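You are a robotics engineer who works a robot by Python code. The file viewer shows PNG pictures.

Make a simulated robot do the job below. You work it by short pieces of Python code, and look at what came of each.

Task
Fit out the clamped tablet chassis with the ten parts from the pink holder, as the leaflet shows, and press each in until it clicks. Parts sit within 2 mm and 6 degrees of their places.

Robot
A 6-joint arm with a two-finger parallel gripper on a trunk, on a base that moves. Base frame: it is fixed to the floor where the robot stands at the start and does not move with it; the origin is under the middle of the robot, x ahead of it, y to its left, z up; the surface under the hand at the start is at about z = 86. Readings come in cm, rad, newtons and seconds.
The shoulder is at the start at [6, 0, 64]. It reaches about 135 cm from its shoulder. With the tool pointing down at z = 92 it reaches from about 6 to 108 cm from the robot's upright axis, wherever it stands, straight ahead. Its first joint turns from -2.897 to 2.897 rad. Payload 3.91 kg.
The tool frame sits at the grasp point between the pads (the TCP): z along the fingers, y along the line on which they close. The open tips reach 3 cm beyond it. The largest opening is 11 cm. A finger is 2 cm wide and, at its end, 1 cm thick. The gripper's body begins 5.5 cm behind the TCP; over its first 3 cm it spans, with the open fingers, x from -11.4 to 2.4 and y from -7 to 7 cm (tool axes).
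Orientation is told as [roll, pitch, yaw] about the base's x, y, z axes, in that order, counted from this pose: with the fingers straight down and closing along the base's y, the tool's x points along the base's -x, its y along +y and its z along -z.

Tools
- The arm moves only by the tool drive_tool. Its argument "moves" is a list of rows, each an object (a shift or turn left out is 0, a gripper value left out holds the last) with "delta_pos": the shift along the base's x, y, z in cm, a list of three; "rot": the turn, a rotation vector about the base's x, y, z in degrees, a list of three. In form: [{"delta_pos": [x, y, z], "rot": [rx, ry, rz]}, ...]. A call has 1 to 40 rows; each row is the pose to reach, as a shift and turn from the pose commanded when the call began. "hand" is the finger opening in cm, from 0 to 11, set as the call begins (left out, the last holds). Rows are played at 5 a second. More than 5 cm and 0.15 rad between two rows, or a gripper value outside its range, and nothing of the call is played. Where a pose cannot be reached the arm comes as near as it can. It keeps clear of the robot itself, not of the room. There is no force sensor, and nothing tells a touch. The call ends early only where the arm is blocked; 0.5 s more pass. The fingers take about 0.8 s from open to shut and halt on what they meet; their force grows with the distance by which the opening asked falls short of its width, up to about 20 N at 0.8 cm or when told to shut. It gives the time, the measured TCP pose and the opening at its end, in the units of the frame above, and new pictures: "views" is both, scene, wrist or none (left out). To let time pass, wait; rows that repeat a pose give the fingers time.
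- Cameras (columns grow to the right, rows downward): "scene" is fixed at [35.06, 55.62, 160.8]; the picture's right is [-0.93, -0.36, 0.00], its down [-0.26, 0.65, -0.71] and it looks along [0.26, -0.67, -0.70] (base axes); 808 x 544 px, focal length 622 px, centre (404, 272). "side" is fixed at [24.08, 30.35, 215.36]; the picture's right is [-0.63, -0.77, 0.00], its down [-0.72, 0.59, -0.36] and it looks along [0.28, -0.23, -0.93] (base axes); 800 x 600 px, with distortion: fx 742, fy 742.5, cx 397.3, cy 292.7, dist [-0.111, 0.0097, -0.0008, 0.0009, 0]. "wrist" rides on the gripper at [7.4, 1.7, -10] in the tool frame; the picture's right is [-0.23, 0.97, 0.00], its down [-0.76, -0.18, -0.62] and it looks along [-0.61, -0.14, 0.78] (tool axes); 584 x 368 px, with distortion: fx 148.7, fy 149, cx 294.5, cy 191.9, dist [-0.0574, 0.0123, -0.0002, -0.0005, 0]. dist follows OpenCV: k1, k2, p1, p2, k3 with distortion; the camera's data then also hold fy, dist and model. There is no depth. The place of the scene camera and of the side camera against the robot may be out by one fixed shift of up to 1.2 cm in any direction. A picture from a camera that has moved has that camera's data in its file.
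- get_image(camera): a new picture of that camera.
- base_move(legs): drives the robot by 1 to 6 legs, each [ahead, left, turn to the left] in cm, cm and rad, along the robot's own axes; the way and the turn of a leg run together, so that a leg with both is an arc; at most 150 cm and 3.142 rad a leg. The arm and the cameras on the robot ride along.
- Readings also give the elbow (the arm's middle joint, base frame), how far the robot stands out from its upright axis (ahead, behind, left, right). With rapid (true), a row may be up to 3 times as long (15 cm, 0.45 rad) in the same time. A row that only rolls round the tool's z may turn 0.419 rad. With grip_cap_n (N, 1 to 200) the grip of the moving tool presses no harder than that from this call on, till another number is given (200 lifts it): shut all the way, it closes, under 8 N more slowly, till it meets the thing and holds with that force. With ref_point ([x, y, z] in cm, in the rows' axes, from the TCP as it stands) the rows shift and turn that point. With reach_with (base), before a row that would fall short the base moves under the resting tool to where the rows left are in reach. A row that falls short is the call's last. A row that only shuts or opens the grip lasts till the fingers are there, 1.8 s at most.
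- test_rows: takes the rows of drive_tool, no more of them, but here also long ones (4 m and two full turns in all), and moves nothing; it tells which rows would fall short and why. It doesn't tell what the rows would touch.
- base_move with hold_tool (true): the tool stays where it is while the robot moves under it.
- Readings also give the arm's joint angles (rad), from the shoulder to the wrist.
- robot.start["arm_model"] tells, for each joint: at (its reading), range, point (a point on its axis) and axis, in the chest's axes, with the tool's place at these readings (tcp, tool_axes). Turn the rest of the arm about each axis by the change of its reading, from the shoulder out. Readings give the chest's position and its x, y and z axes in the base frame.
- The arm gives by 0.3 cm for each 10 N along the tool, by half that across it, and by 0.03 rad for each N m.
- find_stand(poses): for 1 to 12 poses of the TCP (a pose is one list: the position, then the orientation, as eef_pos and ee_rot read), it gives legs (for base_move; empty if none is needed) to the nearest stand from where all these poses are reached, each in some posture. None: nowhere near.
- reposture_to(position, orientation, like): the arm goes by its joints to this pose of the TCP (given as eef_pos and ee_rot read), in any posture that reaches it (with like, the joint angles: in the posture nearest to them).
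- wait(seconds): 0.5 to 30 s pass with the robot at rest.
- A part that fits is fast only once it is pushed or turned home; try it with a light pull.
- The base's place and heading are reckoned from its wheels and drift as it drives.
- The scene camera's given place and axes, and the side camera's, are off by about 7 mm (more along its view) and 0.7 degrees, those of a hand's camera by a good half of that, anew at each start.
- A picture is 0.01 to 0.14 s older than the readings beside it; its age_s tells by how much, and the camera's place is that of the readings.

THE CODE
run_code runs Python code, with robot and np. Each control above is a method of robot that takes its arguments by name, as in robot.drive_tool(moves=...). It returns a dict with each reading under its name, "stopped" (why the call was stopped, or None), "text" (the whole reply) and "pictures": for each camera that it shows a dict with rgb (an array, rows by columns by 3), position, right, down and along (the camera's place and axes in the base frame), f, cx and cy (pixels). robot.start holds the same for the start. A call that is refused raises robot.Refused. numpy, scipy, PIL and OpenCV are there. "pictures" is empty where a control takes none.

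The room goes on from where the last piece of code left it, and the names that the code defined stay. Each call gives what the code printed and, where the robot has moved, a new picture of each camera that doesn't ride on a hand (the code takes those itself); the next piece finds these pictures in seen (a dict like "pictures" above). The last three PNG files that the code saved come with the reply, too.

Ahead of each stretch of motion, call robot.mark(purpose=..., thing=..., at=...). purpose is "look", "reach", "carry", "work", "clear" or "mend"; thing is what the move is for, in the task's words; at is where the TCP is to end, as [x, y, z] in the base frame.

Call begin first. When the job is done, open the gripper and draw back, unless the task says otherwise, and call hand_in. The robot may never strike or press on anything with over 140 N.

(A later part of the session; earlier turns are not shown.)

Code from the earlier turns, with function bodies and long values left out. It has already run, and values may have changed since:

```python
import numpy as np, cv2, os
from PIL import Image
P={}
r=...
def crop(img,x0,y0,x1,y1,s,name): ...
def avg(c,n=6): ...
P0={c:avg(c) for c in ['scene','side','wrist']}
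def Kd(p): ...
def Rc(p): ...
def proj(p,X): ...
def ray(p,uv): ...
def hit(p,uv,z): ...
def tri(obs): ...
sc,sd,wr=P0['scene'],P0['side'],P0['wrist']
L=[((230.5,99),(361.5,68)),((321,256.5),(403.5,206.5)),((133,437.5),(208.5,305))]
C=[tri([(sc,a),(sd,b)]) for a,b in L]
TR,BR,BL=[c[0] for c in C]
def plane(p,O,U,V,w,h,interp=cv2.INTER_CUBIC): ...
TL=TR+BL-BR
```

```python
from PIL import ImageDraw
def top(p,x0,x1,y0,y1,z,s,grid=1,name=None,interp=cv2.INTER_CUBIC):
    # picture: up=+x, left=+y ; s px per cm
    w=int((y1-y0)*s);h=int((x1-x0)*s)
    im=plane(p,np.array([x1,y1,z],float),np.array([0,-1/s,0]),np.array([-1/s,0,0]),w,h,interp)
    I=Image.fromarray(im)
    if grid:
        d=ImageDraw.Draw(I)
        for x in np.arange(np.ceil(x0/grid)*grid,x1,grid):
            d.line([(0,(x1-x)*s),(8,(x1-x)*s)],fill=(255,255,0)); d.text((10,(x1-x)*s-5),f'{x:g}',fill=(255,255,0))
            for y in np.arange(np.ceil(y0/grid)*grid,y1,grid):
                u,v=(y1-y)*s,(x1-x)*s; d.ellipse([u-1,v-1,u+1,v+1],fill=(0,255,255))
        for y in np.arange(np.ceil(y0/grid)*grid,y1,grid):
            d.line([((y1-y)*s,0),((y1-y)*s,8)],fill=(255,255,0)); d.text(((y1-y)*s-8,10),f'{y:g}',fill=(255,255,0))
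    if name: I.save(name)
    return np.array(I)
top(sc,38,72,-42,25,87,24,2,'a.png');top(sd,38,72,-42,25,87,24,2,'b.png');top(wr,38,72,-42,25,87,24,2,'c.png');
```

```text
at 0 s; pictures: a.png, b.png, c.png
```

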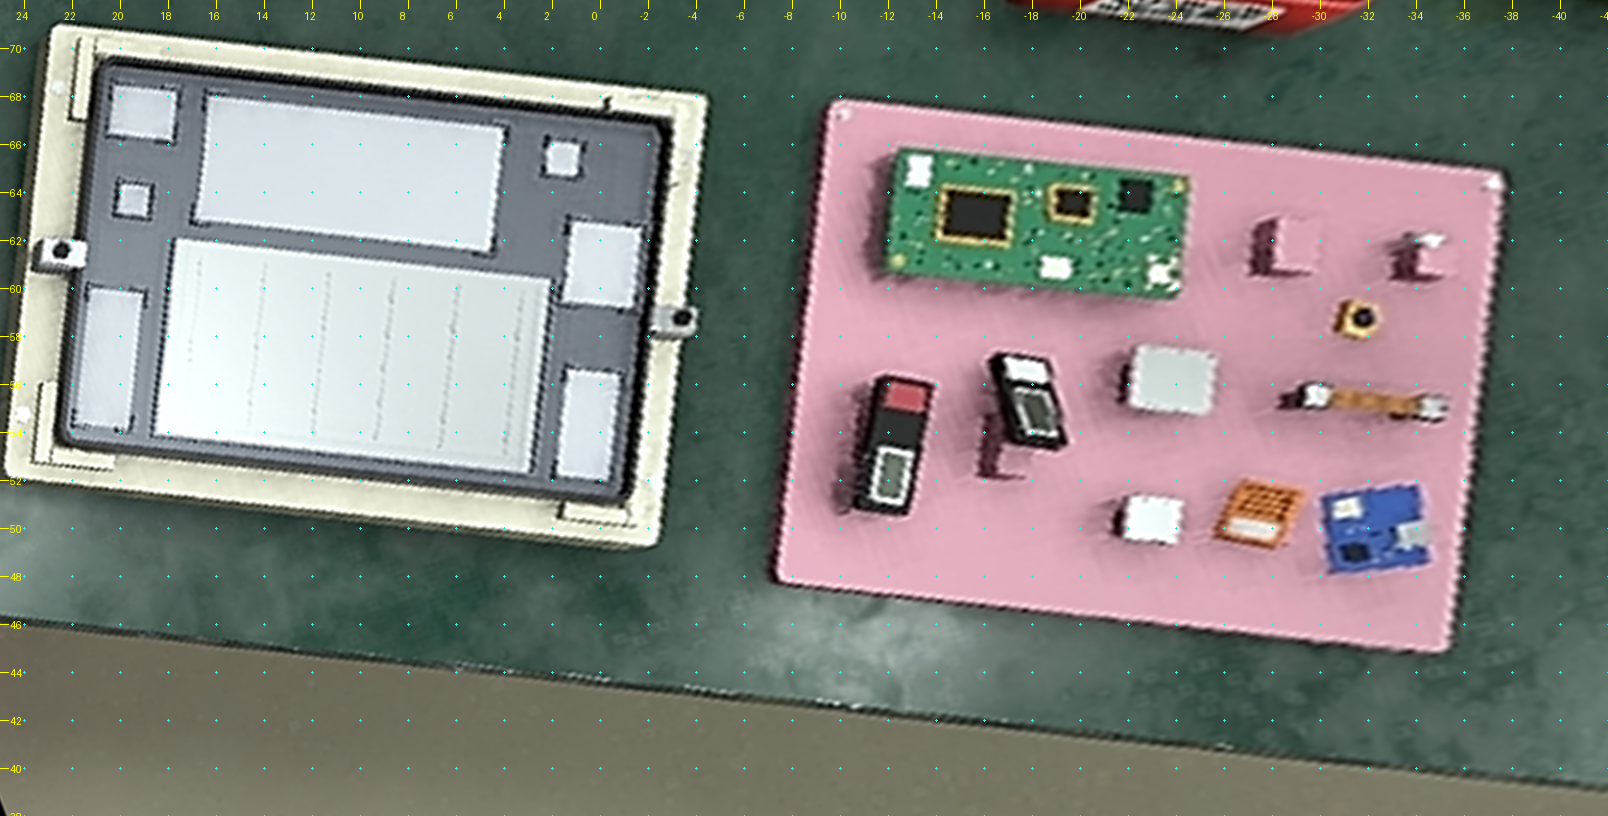

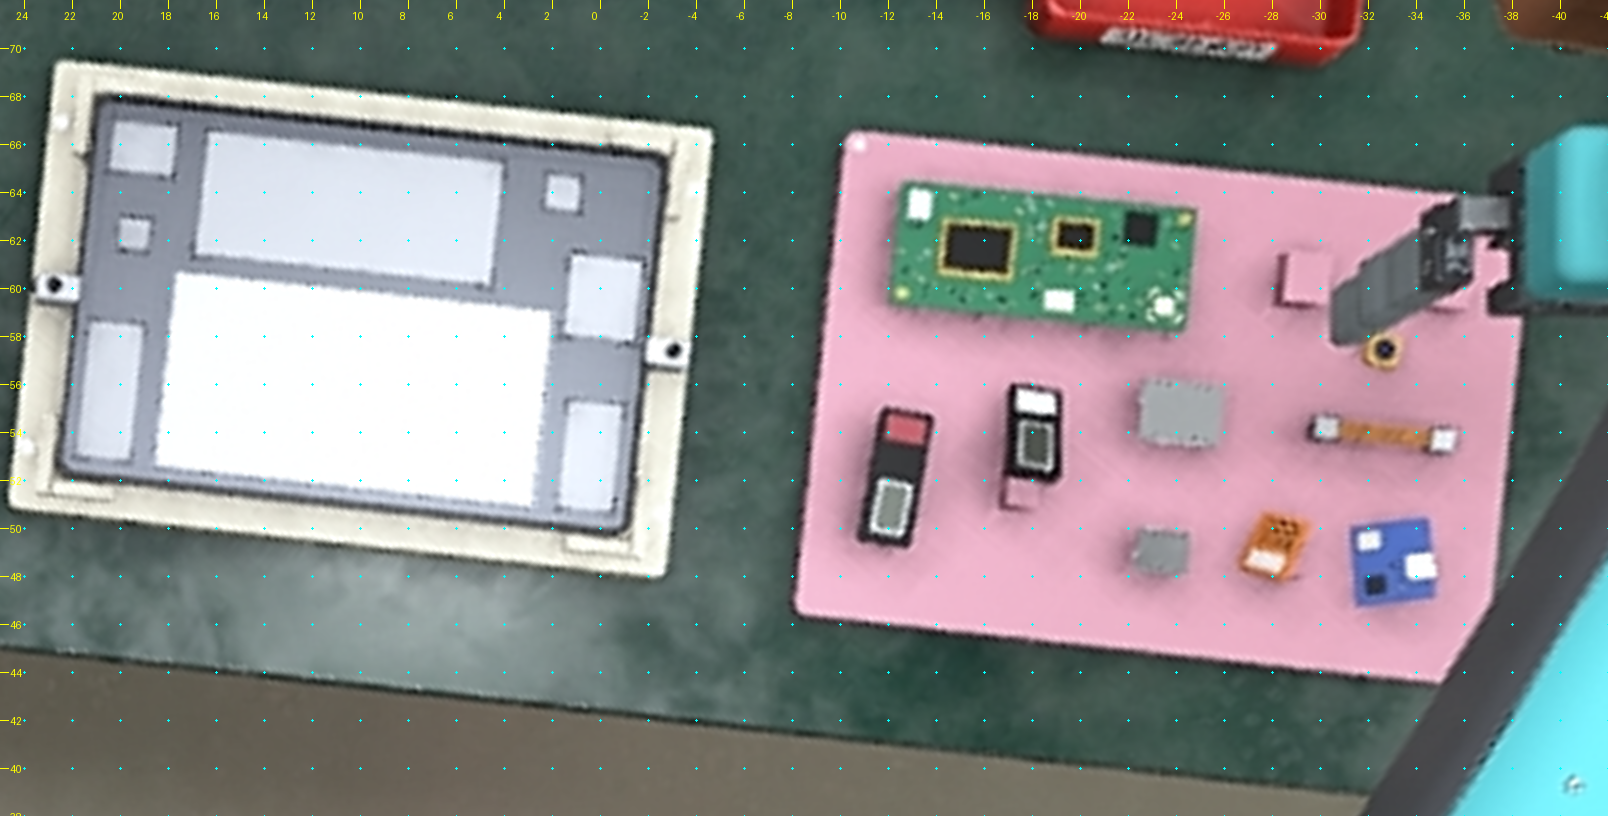

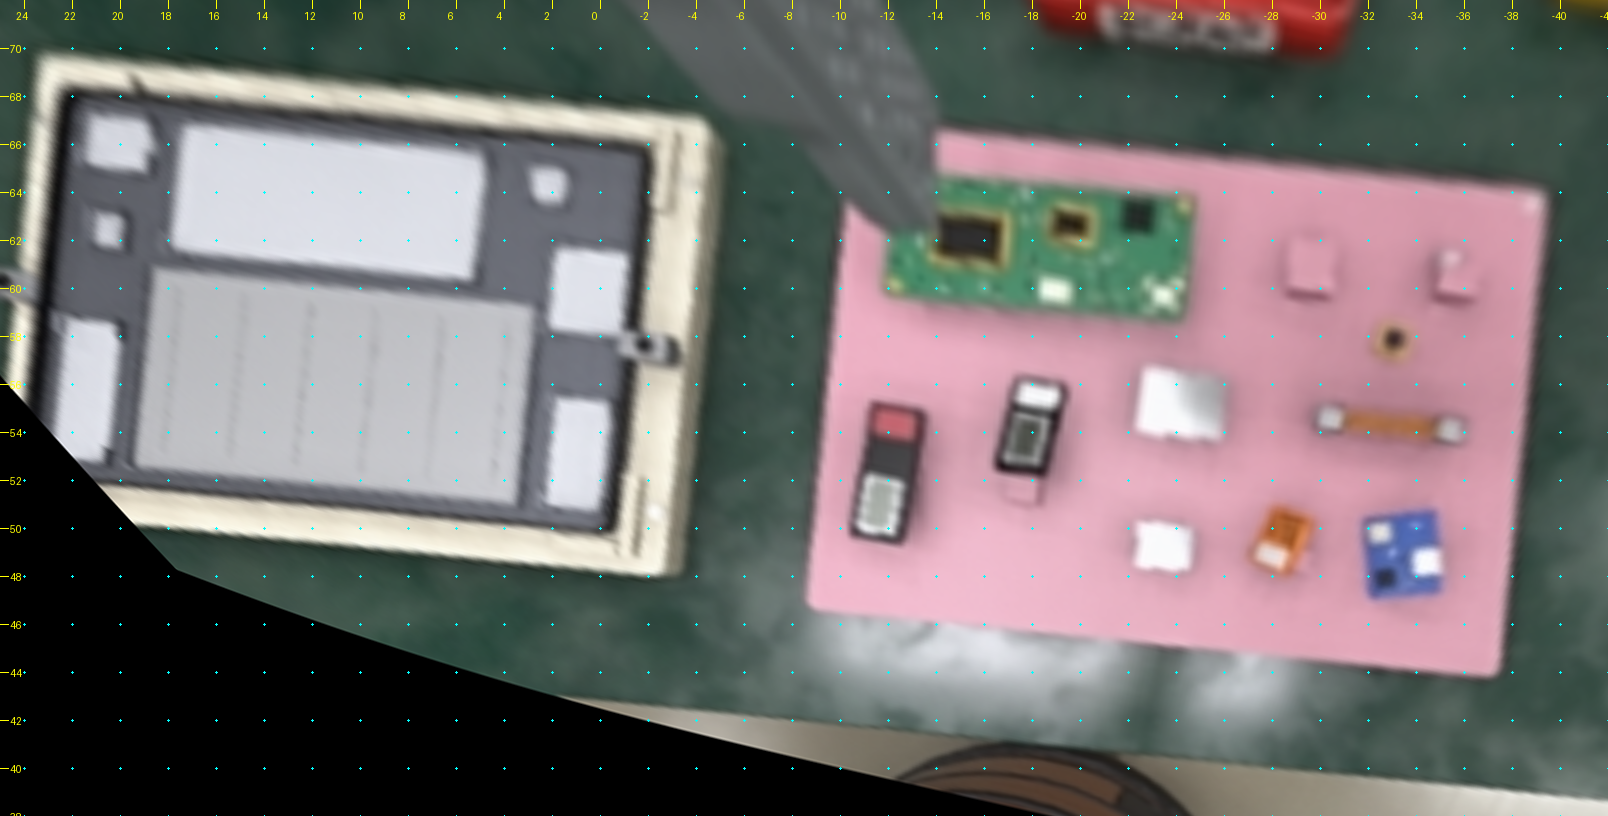

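```python
from scipy.spatial.transform import Rotation as Rot, Slerp
import pickle
R0=np.diag([-1.,1,-1])
def Rof(rpy): return Rot.from_euler('xyz',rpy).as_matrix()   # turn from the straight-down pose
def Ryaw(d): return Rot.from_euler('z',d,degrees=True).as_matrix()
CMD={'p':np.array(robot.start['eef_pos'],float),'R':np.eye(3)}
LAST={}
def rows_for(wps,v=3.0,w=0.14,ease=True,minrows=1):
    # wps: list of (pos,R); smooth path from the commanded pose
    ps=[CMD['p']]+[np.array(a,float) for a,b in wps]; Rs=[CMD['R']]+[b for a,b in wps]
    d=[max(np.linalg.norm(ps[i+1]-ps[i])/v,np.linalg.norm(Rot.from_matrix(Rs[i+1]@Rs[i].T).as_rotvec())/w,1e-4) for i in range(len(wps))]
    rows=[]
    for i in range(len(wps)):
        n=max(int(np.ceil(d[i]-1e-6)),minrows)
        rv=Rot.from_matrix(Rs[i+1]@Rs[i].T).as_rotvec()
        for k in range(1,n+1):
            s=k/n
            rows.append((ps[i]+s*(ps[i+1]-ps[i]),Rot.from_rotvec(rv*s).as_matrix()@Rs[i]))
    return rows
def play(rows,hand=None,cap=None,quiet=False,**kw):
    mv=[{'delta_pos':[float(x) for x in p-CMD['p']],'rot':[float(x) for x in Rot.from_matrix(R@CMD['R'].T).as_rotvec(degrees=True)]} for p,R in rows]
    if hand is not None: kw['hand']=float(hand)
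    if cap is not None: kw['grip_cap_n']=cap
    r=robot.drive_tool(moves=mv,**kw)
    CMD['p'],CMD['R']=np.array(rows[-1][0],float),rows[-1][1]
    LAST.clear(); LAST.update(r)
    e=np.array(r['eef_pos'])-CMD['p']; er=Rot.from_matrix(Rof(r['ee_rot'])@CMD['R'].T).as_rotvec()
    if not quiet or r['stopped']: print('t',r['t'],'pos',r['eef_pos'],'err',e.round(2),'rerr',er.round(3),'w',r['width'],'stop',r['stopped'])
    if r['stopped']: print(r['text'])
    return r
def go(wps,hand=None,cap=None,v=3.0,w=0.14,**kw): return play(rows_for(wps,v,w),hand,cap,**kw)
OBS=[]
def snap(tag,n=6,fixed=False):
    r=robot.get_image(camera='wrist')
    p=avg('wrist',n); p['tag']=tag; p['cam']='wrist'
    s=r if 'eef_pos' in r else LAST
    p['tcp']=np.array(s['eef_pos'],float); p['rpy']=np.array(s['ee_rot'],float); p['w']=s['width']; p['cmd']=(CMD['p'].copy(),CMD['R'].copy())
    if fixed: p['scene']=avg('scene',3); p['side']=avg('side',3)
    OBS.append(p); return p
o=snap('start',12,True)
print(robot.get_image(camera='wrist').keys())
robot.mark(purpose='reach',thing='main board',at=[62,-18.5,91])
r=go([([56,-27,102],Ryaw(-30))],hand=7.5)
print(r['text'])
o=snap('w1',12,True)
crop(o['rgb'],0,0,584,368,3,'a.png')
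top(o,44,68,-40,-8,87,48,2,'b.png');
```

```text
Traceback (most recent call last):
  File "code5", line 41, in <module>
    o=snap('start',12,True)
  File "code5", line 38, in snap
    p['tcp']=np.array(s['eef_pos'],float); p['rpy']=np.array(s['ee_rot'],float); p['w']=s['width']; p['cmd']=(CMD['p'].copy(),CMD['R'].copy())
                      ~^^^^^^^^^^^
KeyError: 'eef_pos'
at 0 s; pictures: none, as the robot has not moved
```

```python
LAST.update(robot.start)
o=snap('start',12,True)
robot.mark(purpose='reach',thing='main board',at=[62,-18.5,91])
r=go([([56,-27,102],Ryaw(-30))],hand=7.5)
print(r['text'])
o=snap('w1',12,True)
crop(o['rgb'],0,0,584,368,3,'a.png')
top(o,44,68,-40,-8,87,48,2,'b.png');
```

```text
t 1.4 pos [55.96, -26.88, 102.02] err [-0.04  0.12  0.02] rerr [ 0.005  0.001 -0.   ] w 7.5 stop None
t: 1.4
eef_pos: [55.96, -26.88, 102.02]
ee_rot: [0.004, 0.003, -0.524]
width: 7.5
joint angles: [0.496, -0.054, 0.0, 1.721, 0.003, 1.475, 0.028]
elbow: [7.11, -0.81, 123.41]
joints allow a turn about the tool's z of: [2.967, -2.967]
robot x, y, heading: [-0.26, -0.02, -0.003]
stands out: [68.1, 30.5, 30.5, 34.7]
chest position: [6.23, 0.05, 63.92]
chest axes: [[1.0, 0.0, -0.0025], [0.0, 1.0, 0.0008], [0.0025, -0.0008, 1.0]]
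at 1 s; pictures: scene, side, a.png, b.png
```

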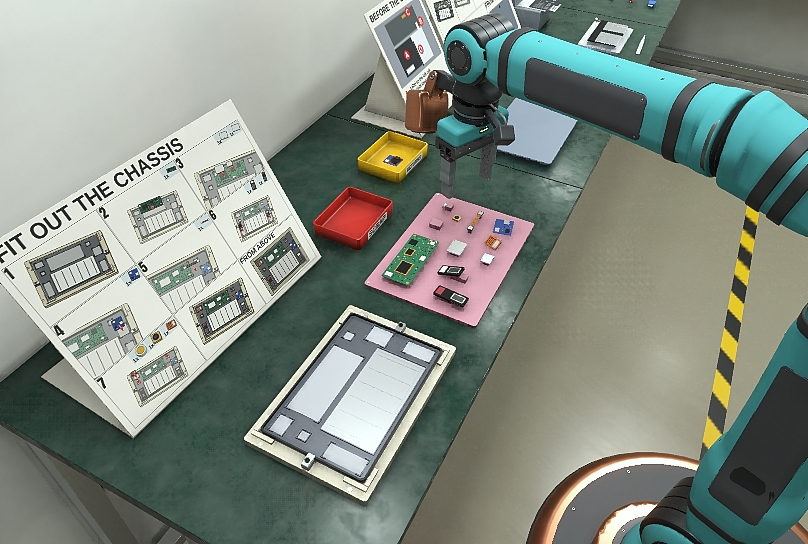

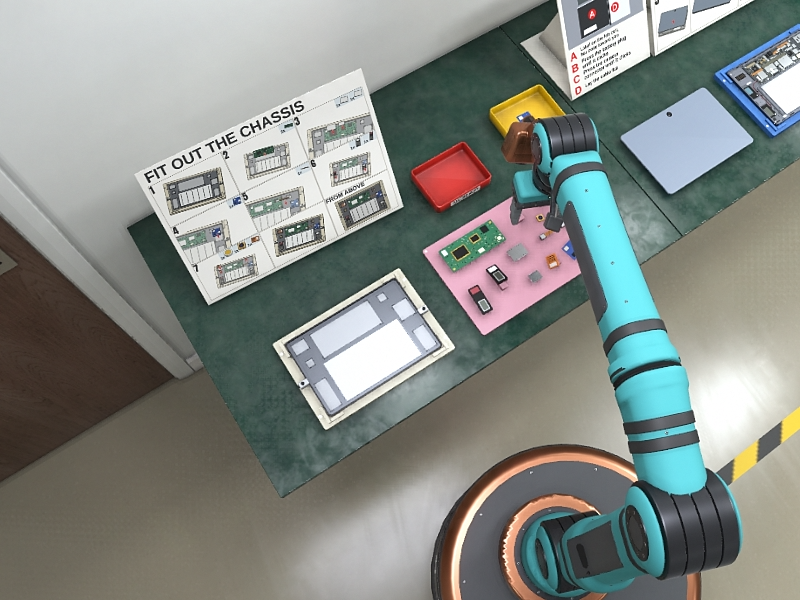

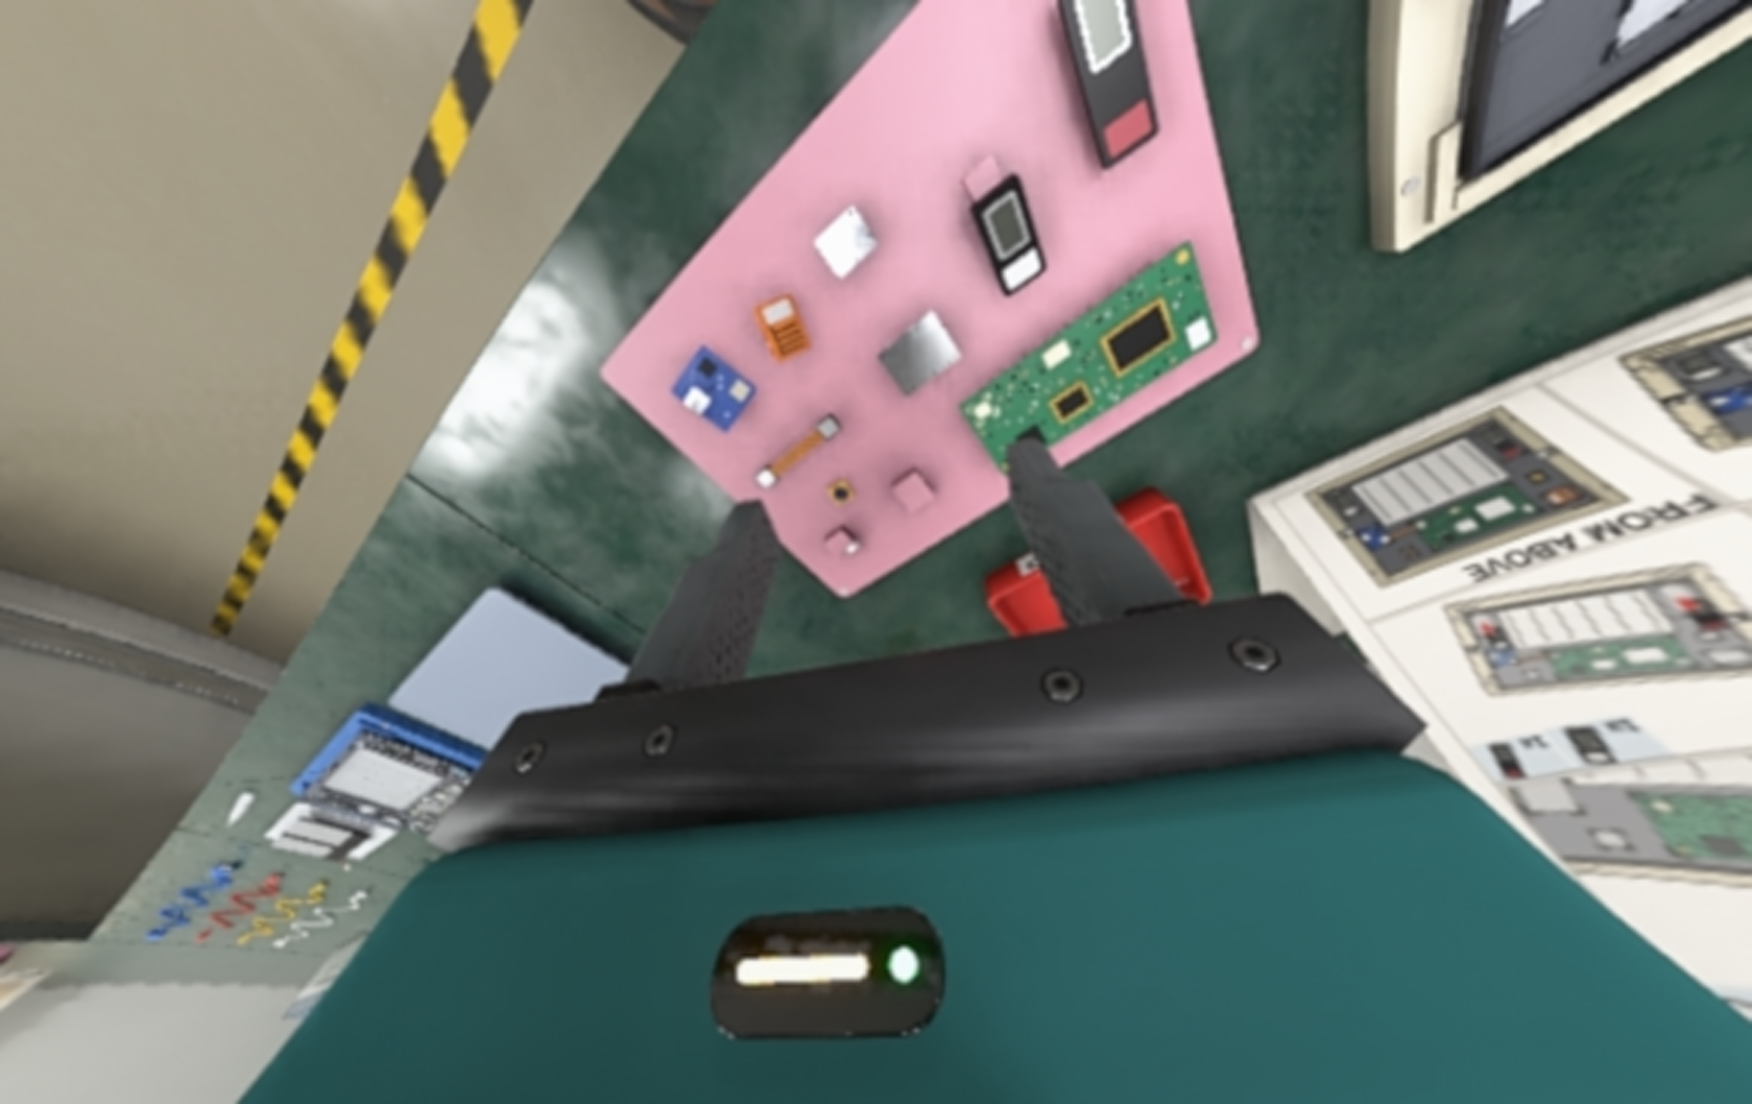

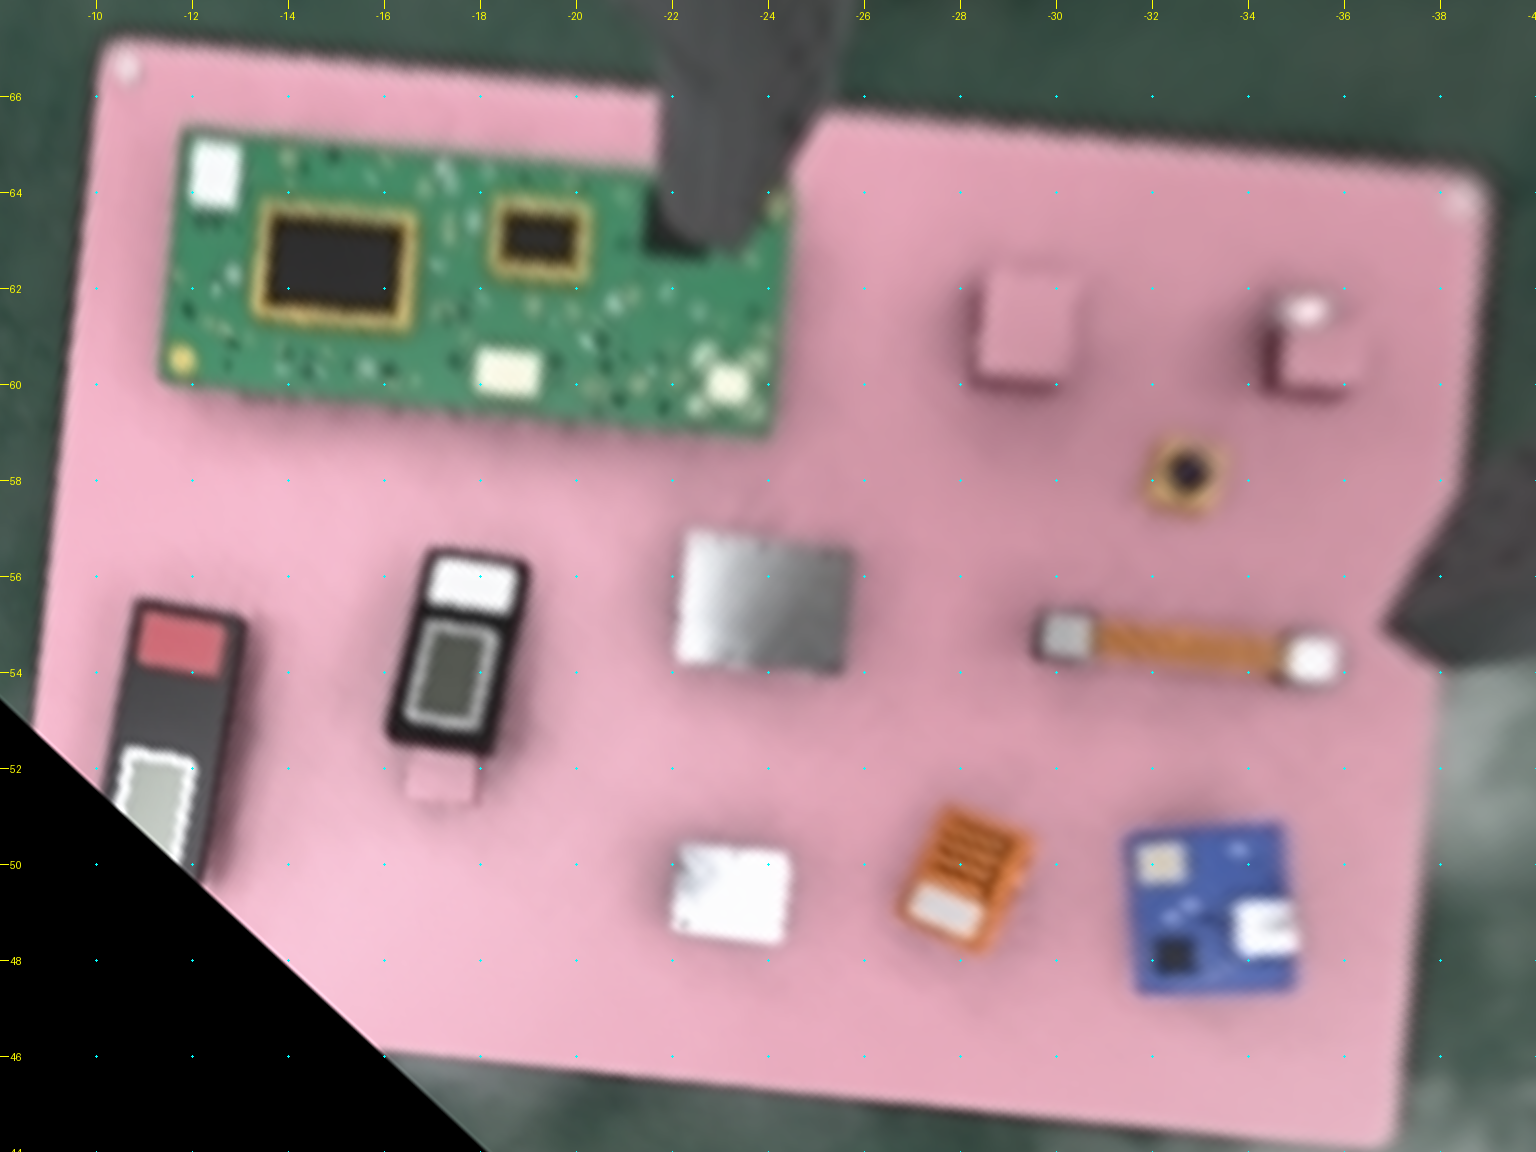

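```python
r=go([([59.5,-22.5,97.5],Ryaw(-65))])
o=snap('w2',12,True)
crop(o['rgb'],0,0,584,368,3,'a.png')
r=go([([61.8,-18.4,94.5],Ryaw(-95))])
o=snap('w3',12,True)
crop(o['rgb'],0,0,584,368,3,'b.png')
crop(o['scene']['rgb'],350,130,550,335,7,'c.png')
```

```text
t 3.6 pos [59.13, -22.56, 97.69] err [-0.37 -0.06  0.19] rerr [ 0.003 -0.002 -0.001] w 7.5 stop None
t 4.9 pos [61.6, -18.07, 94.59] err [-0.2   0.33  0.09] rerr [0.001 0.001 0.002] w 7.5 stop None
at 5 s; pictures: scene, side, a.png, b.png, c.png
```

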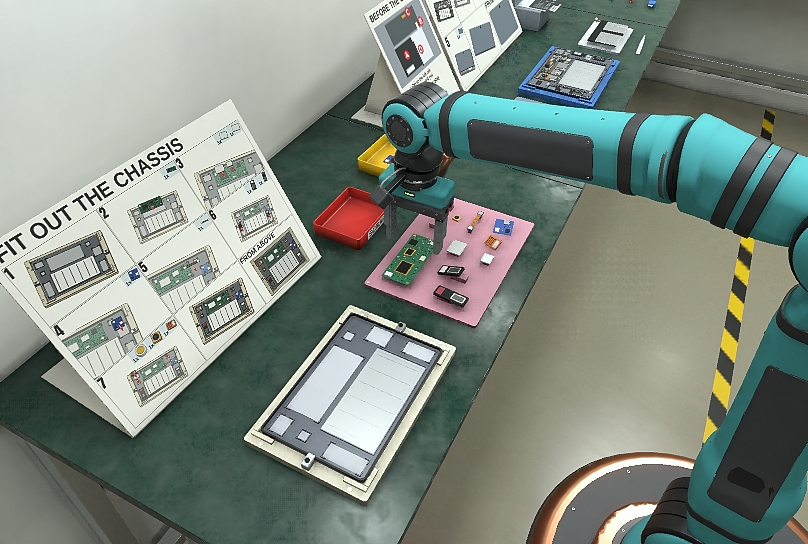

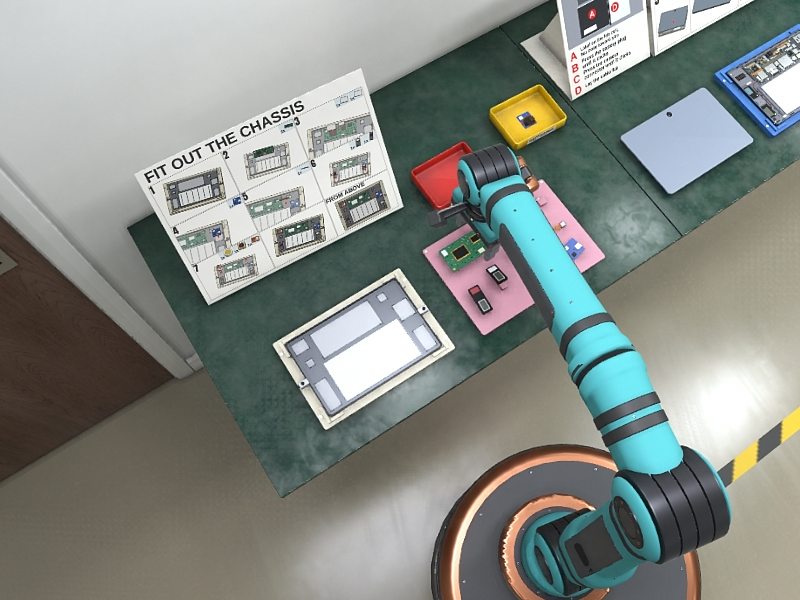

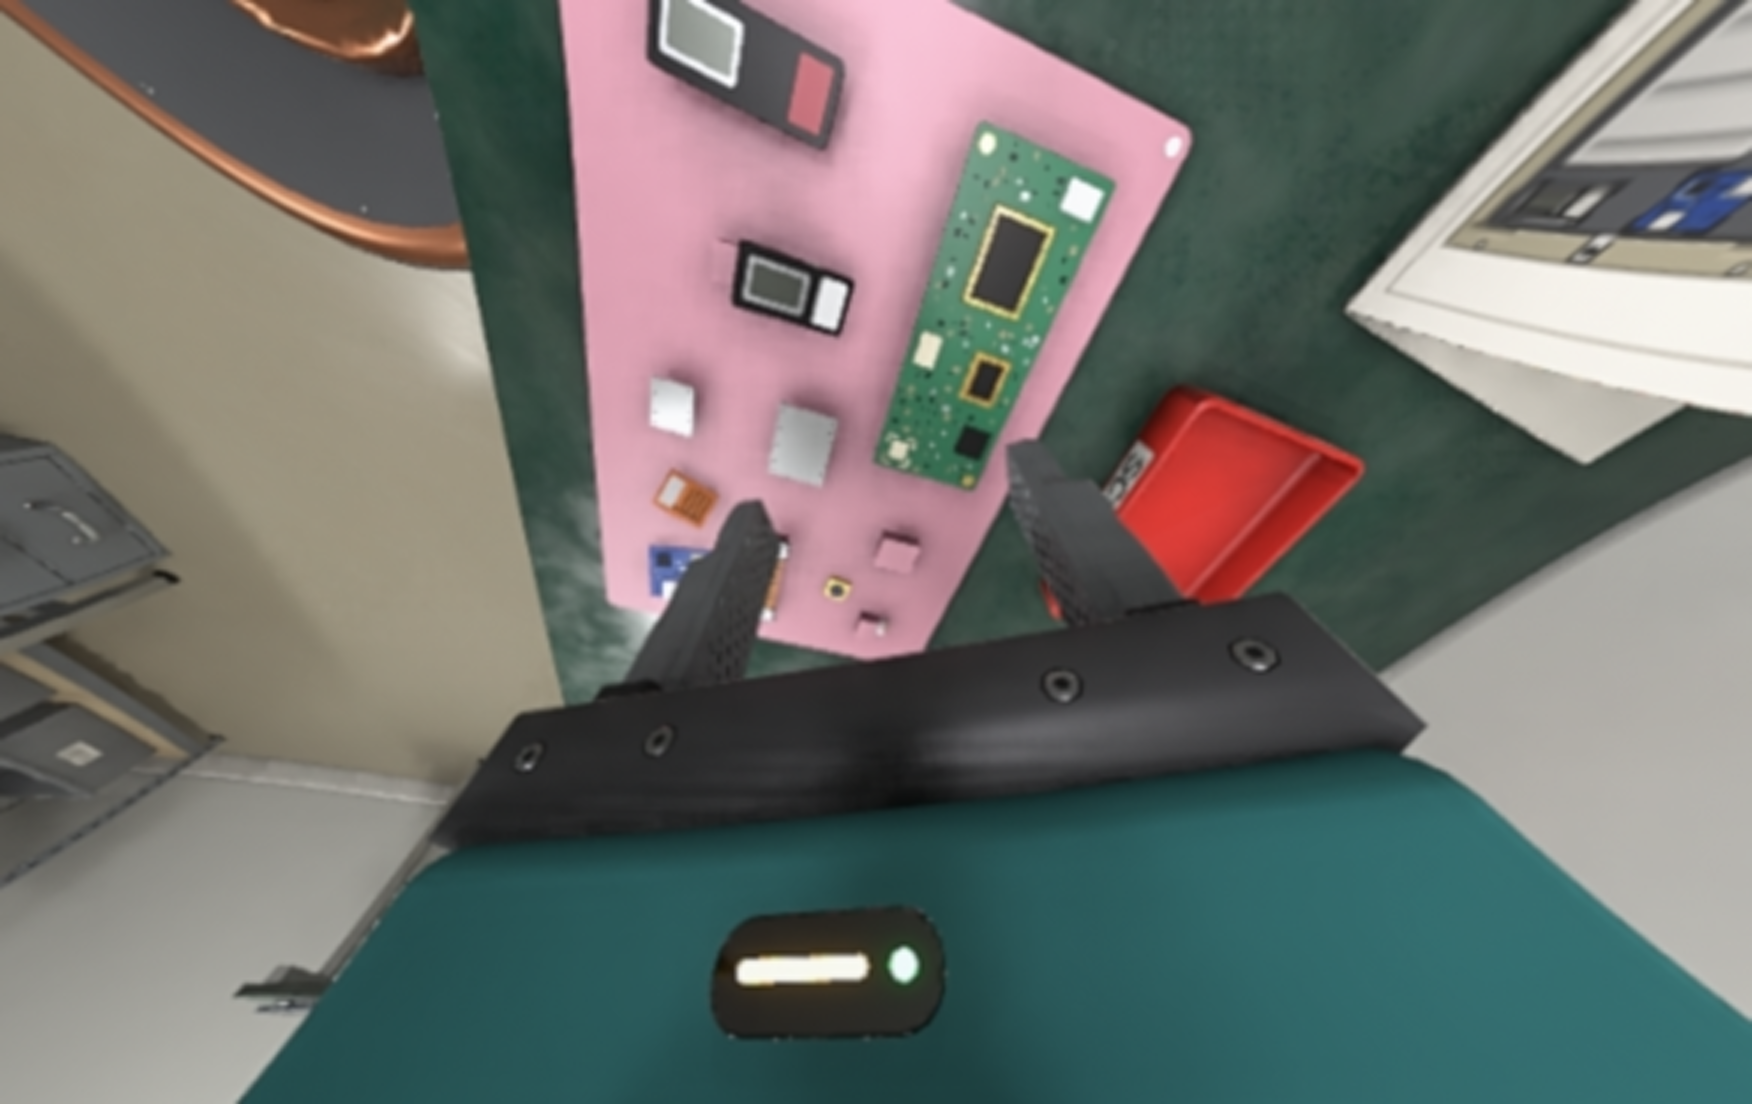

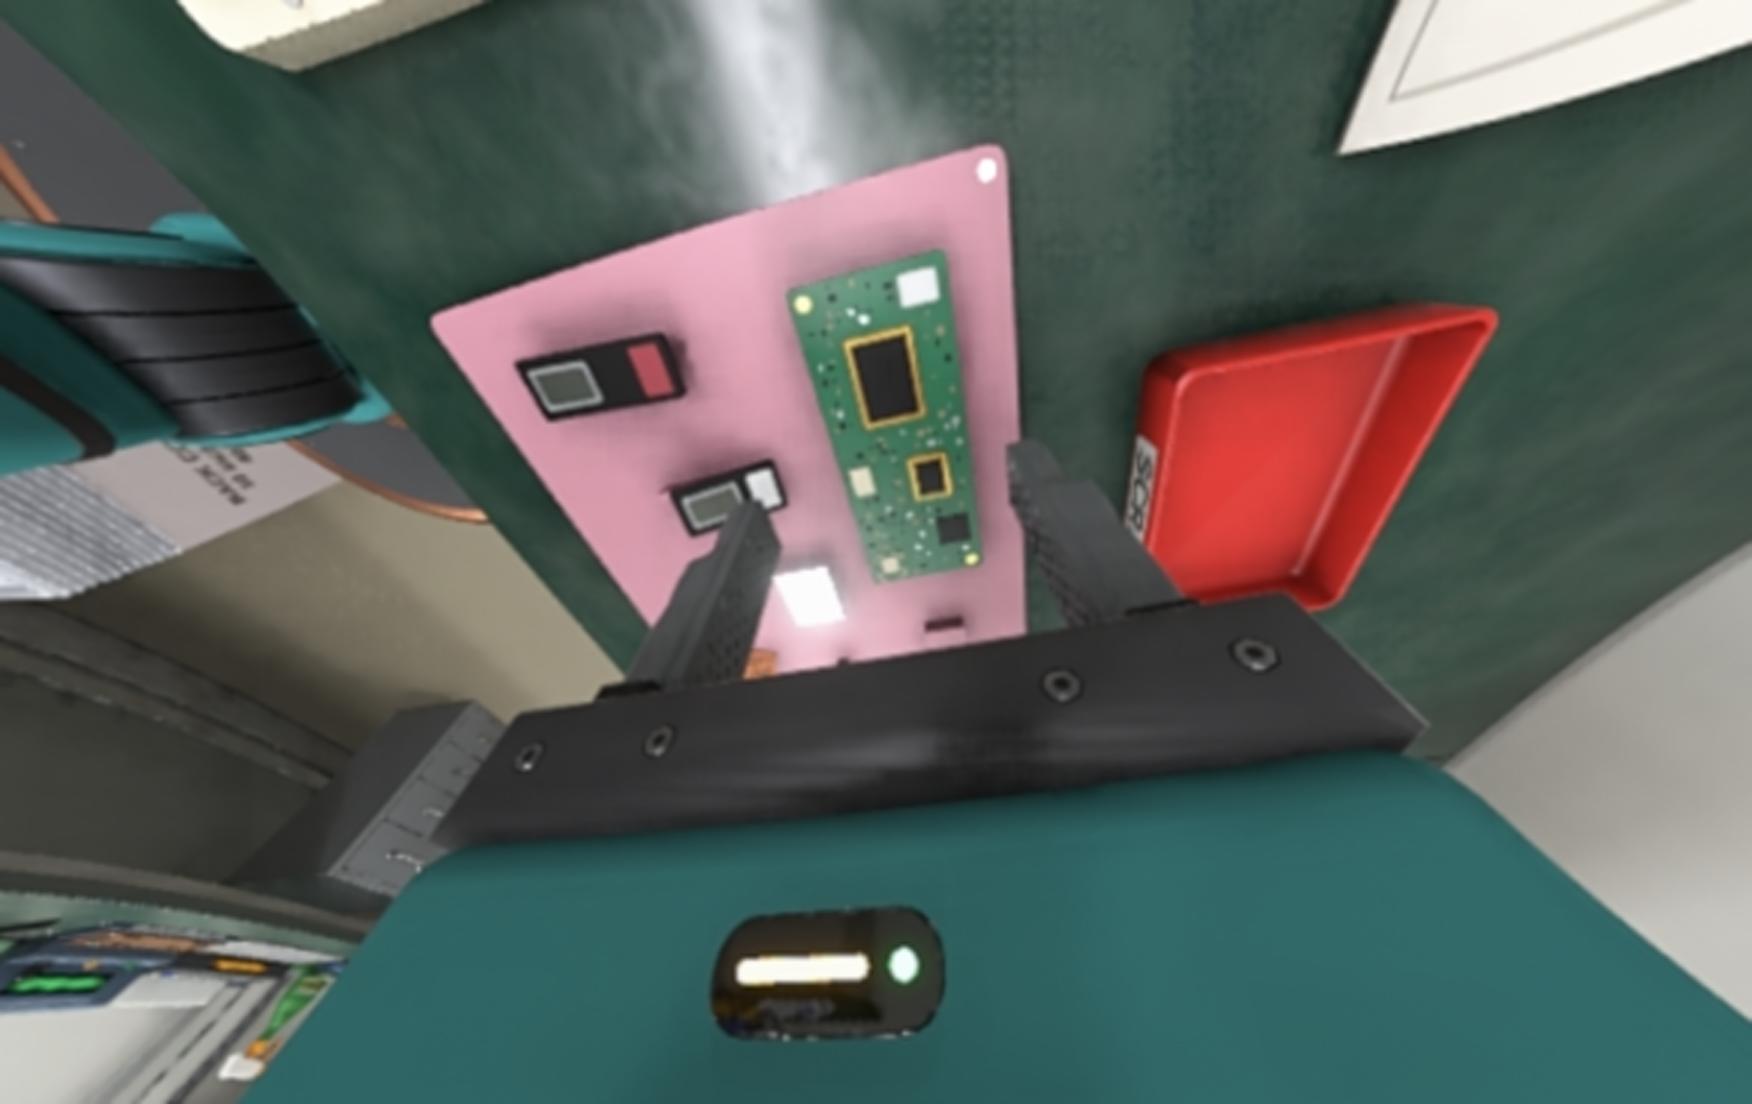

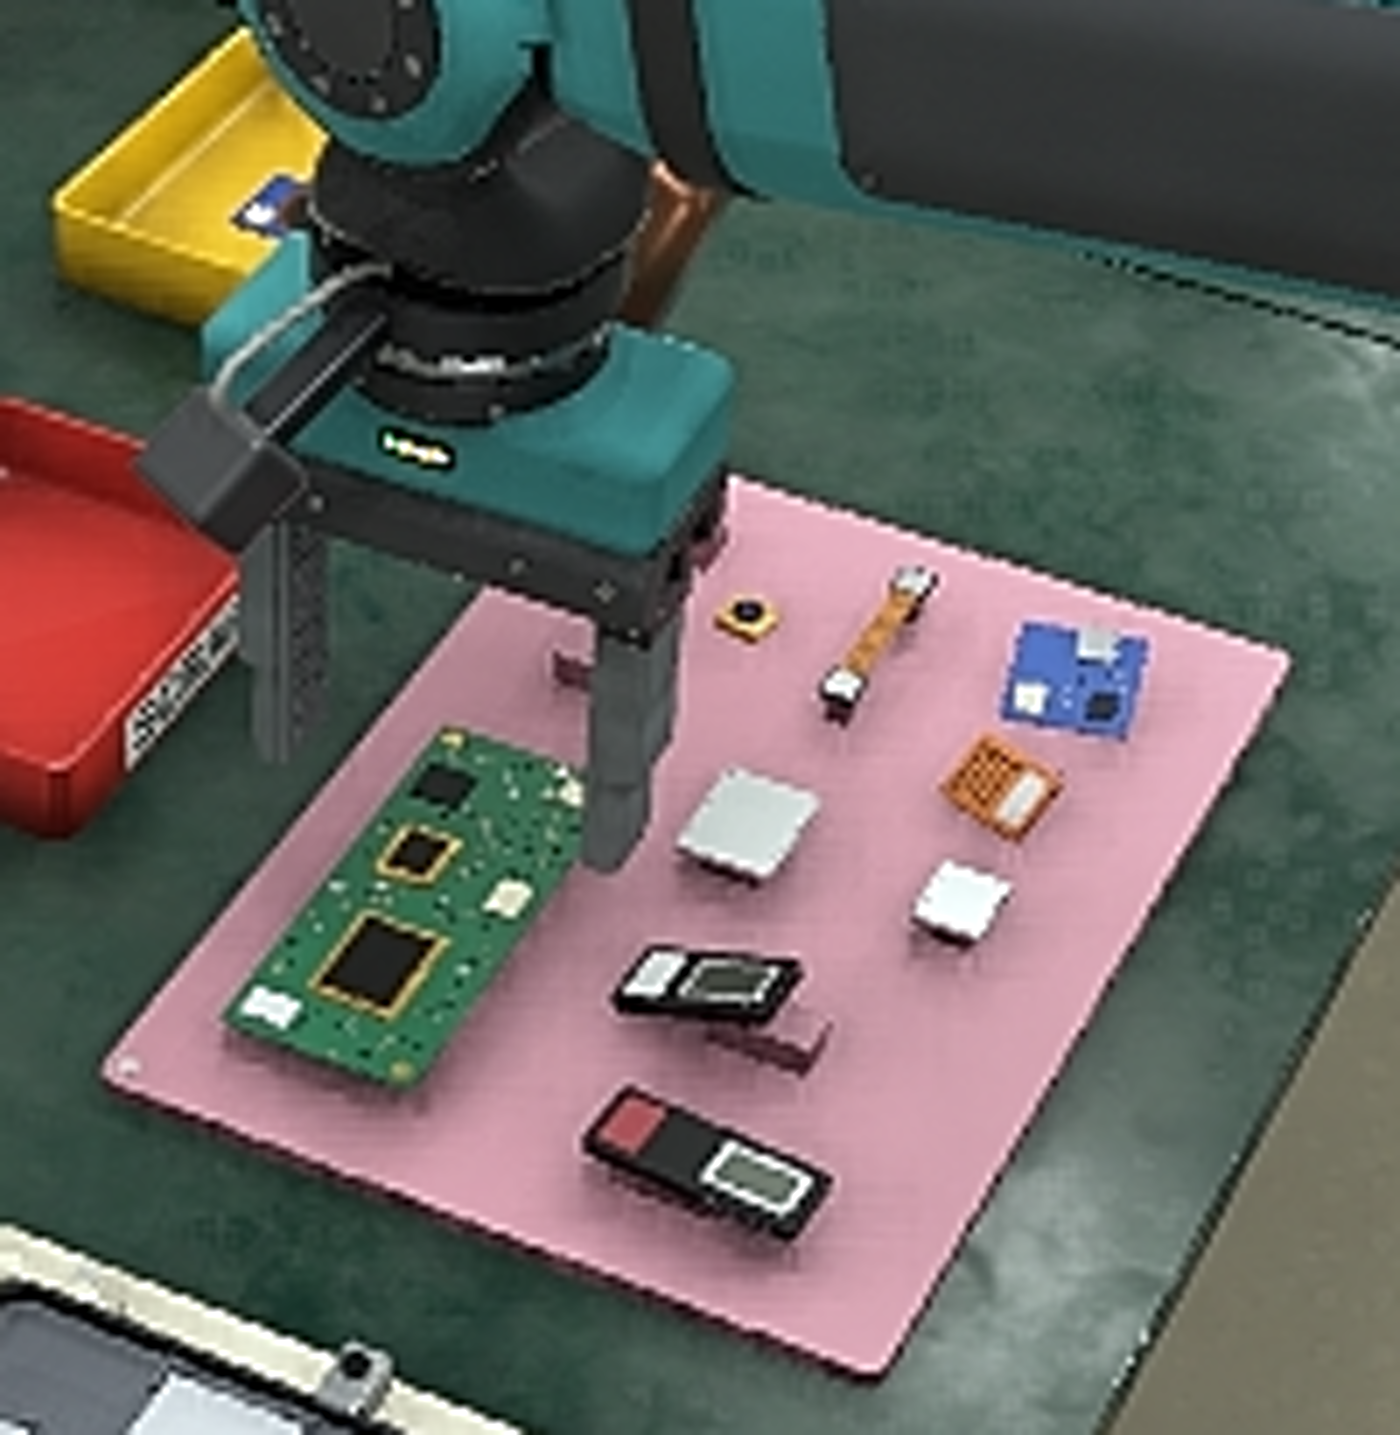

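```python
for o in OBS:
    Rt=Rof(o['rpy'])@R0
    print(o['tag'],(Rt.T@(o['position']-o['tcp'])).round(3), (Rc(o)@Rt).round(4).tolist())
    Rt2=o['cmd'][1]@R0
    print('   cmd',(Rt2.T@(o['position']-o['cmd'][0])).round(3), (Rc(o)@Rt2).round(4).tolist())
for i in range(3):
    r=robot.get_image(camera='wrist'); print(r['text']); print(r['pictures']['wrist']['position'],r['pictures']['wrist']['along'])
print(LAST['text'])
```

```text
start [  7.42    1.69  -10.067] [[-0.2269, 0.9739, -0.0009], [-0.762, -0.1781, -0.6226], [-0.6065, -0.1405, 0.7826]]
   cmd [  7.4    1.7  -10.08] [[-0.2269, 0.9739, 0.0005], [-0.7633, -0.1775, -0.6212], [-0.6049, -0.1413, 0.7836]]
w1 [  7.493   1.642 -10.111] [[-0.2272, 0.9739, -0.0016], [-0.761, -0.1785, -0.6237], [-0.6077, -0.1405, 0.7817]]
   cmd [  7.556   1.688 -10.16 ] [[-0.2276, 0.9737, -0.0048], [-0.7628, -0.1813, -0.6207], [-0.6053, -0.1376, 0.784]]
w2 [ 7.298  1.786 -9.77 ] [[-0.2267, 0.974, -0.0006], [-0.761, -0.1775, -0.6239], [-0.6078, -0.141, 0.7815]]
   cmd [ 7.38  1.4  -9.98] [[-0.2272, 0.9738, -0.0031], [-0.7622, -0.1798, -0.6219], [-0.6062, -0.139, 0.7831]]
w3 [ 7.156  1.879 -9.835] [[-0.2295, 0.9733, -0.0005], [-0.7603, -0.1796, -0.6243], [-0.6077, -0.1429, 0.7812]]
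   cmd [ 7.462  1.646 -9.93 ] [[-0.2275, 0.9738, 0.0007], [-0.7613, -0.1774, -0.6237], [-0.6072, -0.1424, 0.7817]]
taken
[ 64.09 -11.11 104.43] [-0.1948 -0.5925 -0.7817]
taken
[ 64.09 -11.11 104.43] [-0.1948 -0.5925 -0.7817]
taken
[ 64.09 -11.11 104.43] [-0.1948 -0.5925 -0.7817]
t: 4.9
eef_pos: [61.6, -18.07, 94.59]
ee_rot: [-0.001, 0.001, -1.656]
width: 7.5
joint angles: [0.316, -0.012, 0.0, 1.815, 0.0, 1.337, 1.34]
elbow: [9.48, -1.03, 123.27]
joints allow a turn about the tool's z of: [1.571, -4.363]
robot x, y, heading: [-0.26, -0.02, -0.003]
stands out: [67.5, 30.5, 30.5, 30.5]
chest position: [6.26, 0.06, 63.92]
chest axes: [[1.0, -0.0001, -0.0029], [0.0001, 1.0, 0.0006], [0.0029, -0.0006, 1.0]]
at 5 s; pictures: none, as the robot has not moved
```

```python
import time
o=OBS[0]; Rt=Rof(o['rpy'])@R0
MT=Rt.T@(o['position']-o['tcp']); MR=Rc(o)@Rt     # nominal mount
def toolpose(p):
    Rt=Rc(p).T@MR; return p['position']-Rt@MT, Rt@R0.T
def settle():
    last=None;k=0
    for i in range(40):
        p=robot.get_image(camera='wrist')['pictures']['wrist']
        key=np.r_[p['position'],p['along'],p['right']]
        if last is not None and np.allclose(key,last,atol=1e-6):
            k+=1
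            if k>=2: break
        else: k=0
        last=key; time.sleep(0.1)
    return p
def where(pr=True):
    p=settle(); t,R=toolpose(p)
    e=t-CMD['p']; er=Rot.from_matrix(R@CMD['R'].T).as_rotvec()
    if pr: print('settled',t.round(3),'err',e.round(3),'rerr',er.round(4))
    return t,R
def snap(tag,n=10,fixed=True):
    where()
    p=avg('wrist',n); p['tag']=tag; p['cam']='wrist'
    p['tcp'],p['R']=toolpose(p); p['w']=LAST['width']; p['cmd']=(CMD['p'].copy(),CMD['R'].copy())
    if fixed: p['scene']=avg('scene',2); p['side']=avg('side',2)
    OBS.append(p); return p
for o in OBS:
    o['tcp'],o['R']=toolpose(o)
    print(o['tag'],(o['tcp']-o['cmd'][0]).round(3),Rot.from_matrix(o['R']@o['cmd'][1].T).as_rotvec().round(4),o['sd'])
o=snap('w3b',12); print(o['sd'], np.abs(o['rgb'].astype(float)-OBS[-2]['rgb']).mean())
a=robot.get_image(camera='wrist')['pictures']['wrist']['rgb']
crop(a,200,60,400,240,7,'a.png');crop(o['rgb'],200,60,400,240,7,'b.png')
```

```text
start [0. 0. 0.] [-0.001  0.002  0.   ] 5.191448
w1 [-0.114  0.107  0.075] [ 0.0045 -0.0009 -0.0007] 6.492882
w2 [-0.229 -0.146 -0.094] [ 0.0013 -0.0019 -0.0004] 5.056565
w3 [-0.065  0.038 -0.126] [-0.0008  0.002  -0.0006] 3.5600739
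settled [ 61.735 -18.362  94.374] err [-0.065  0.038 -0.126] rerr [-0.0008  0.002  -0.0006]
4.363333 2.2894285412944213
at 5 s; pictures: a.png, b.png
```

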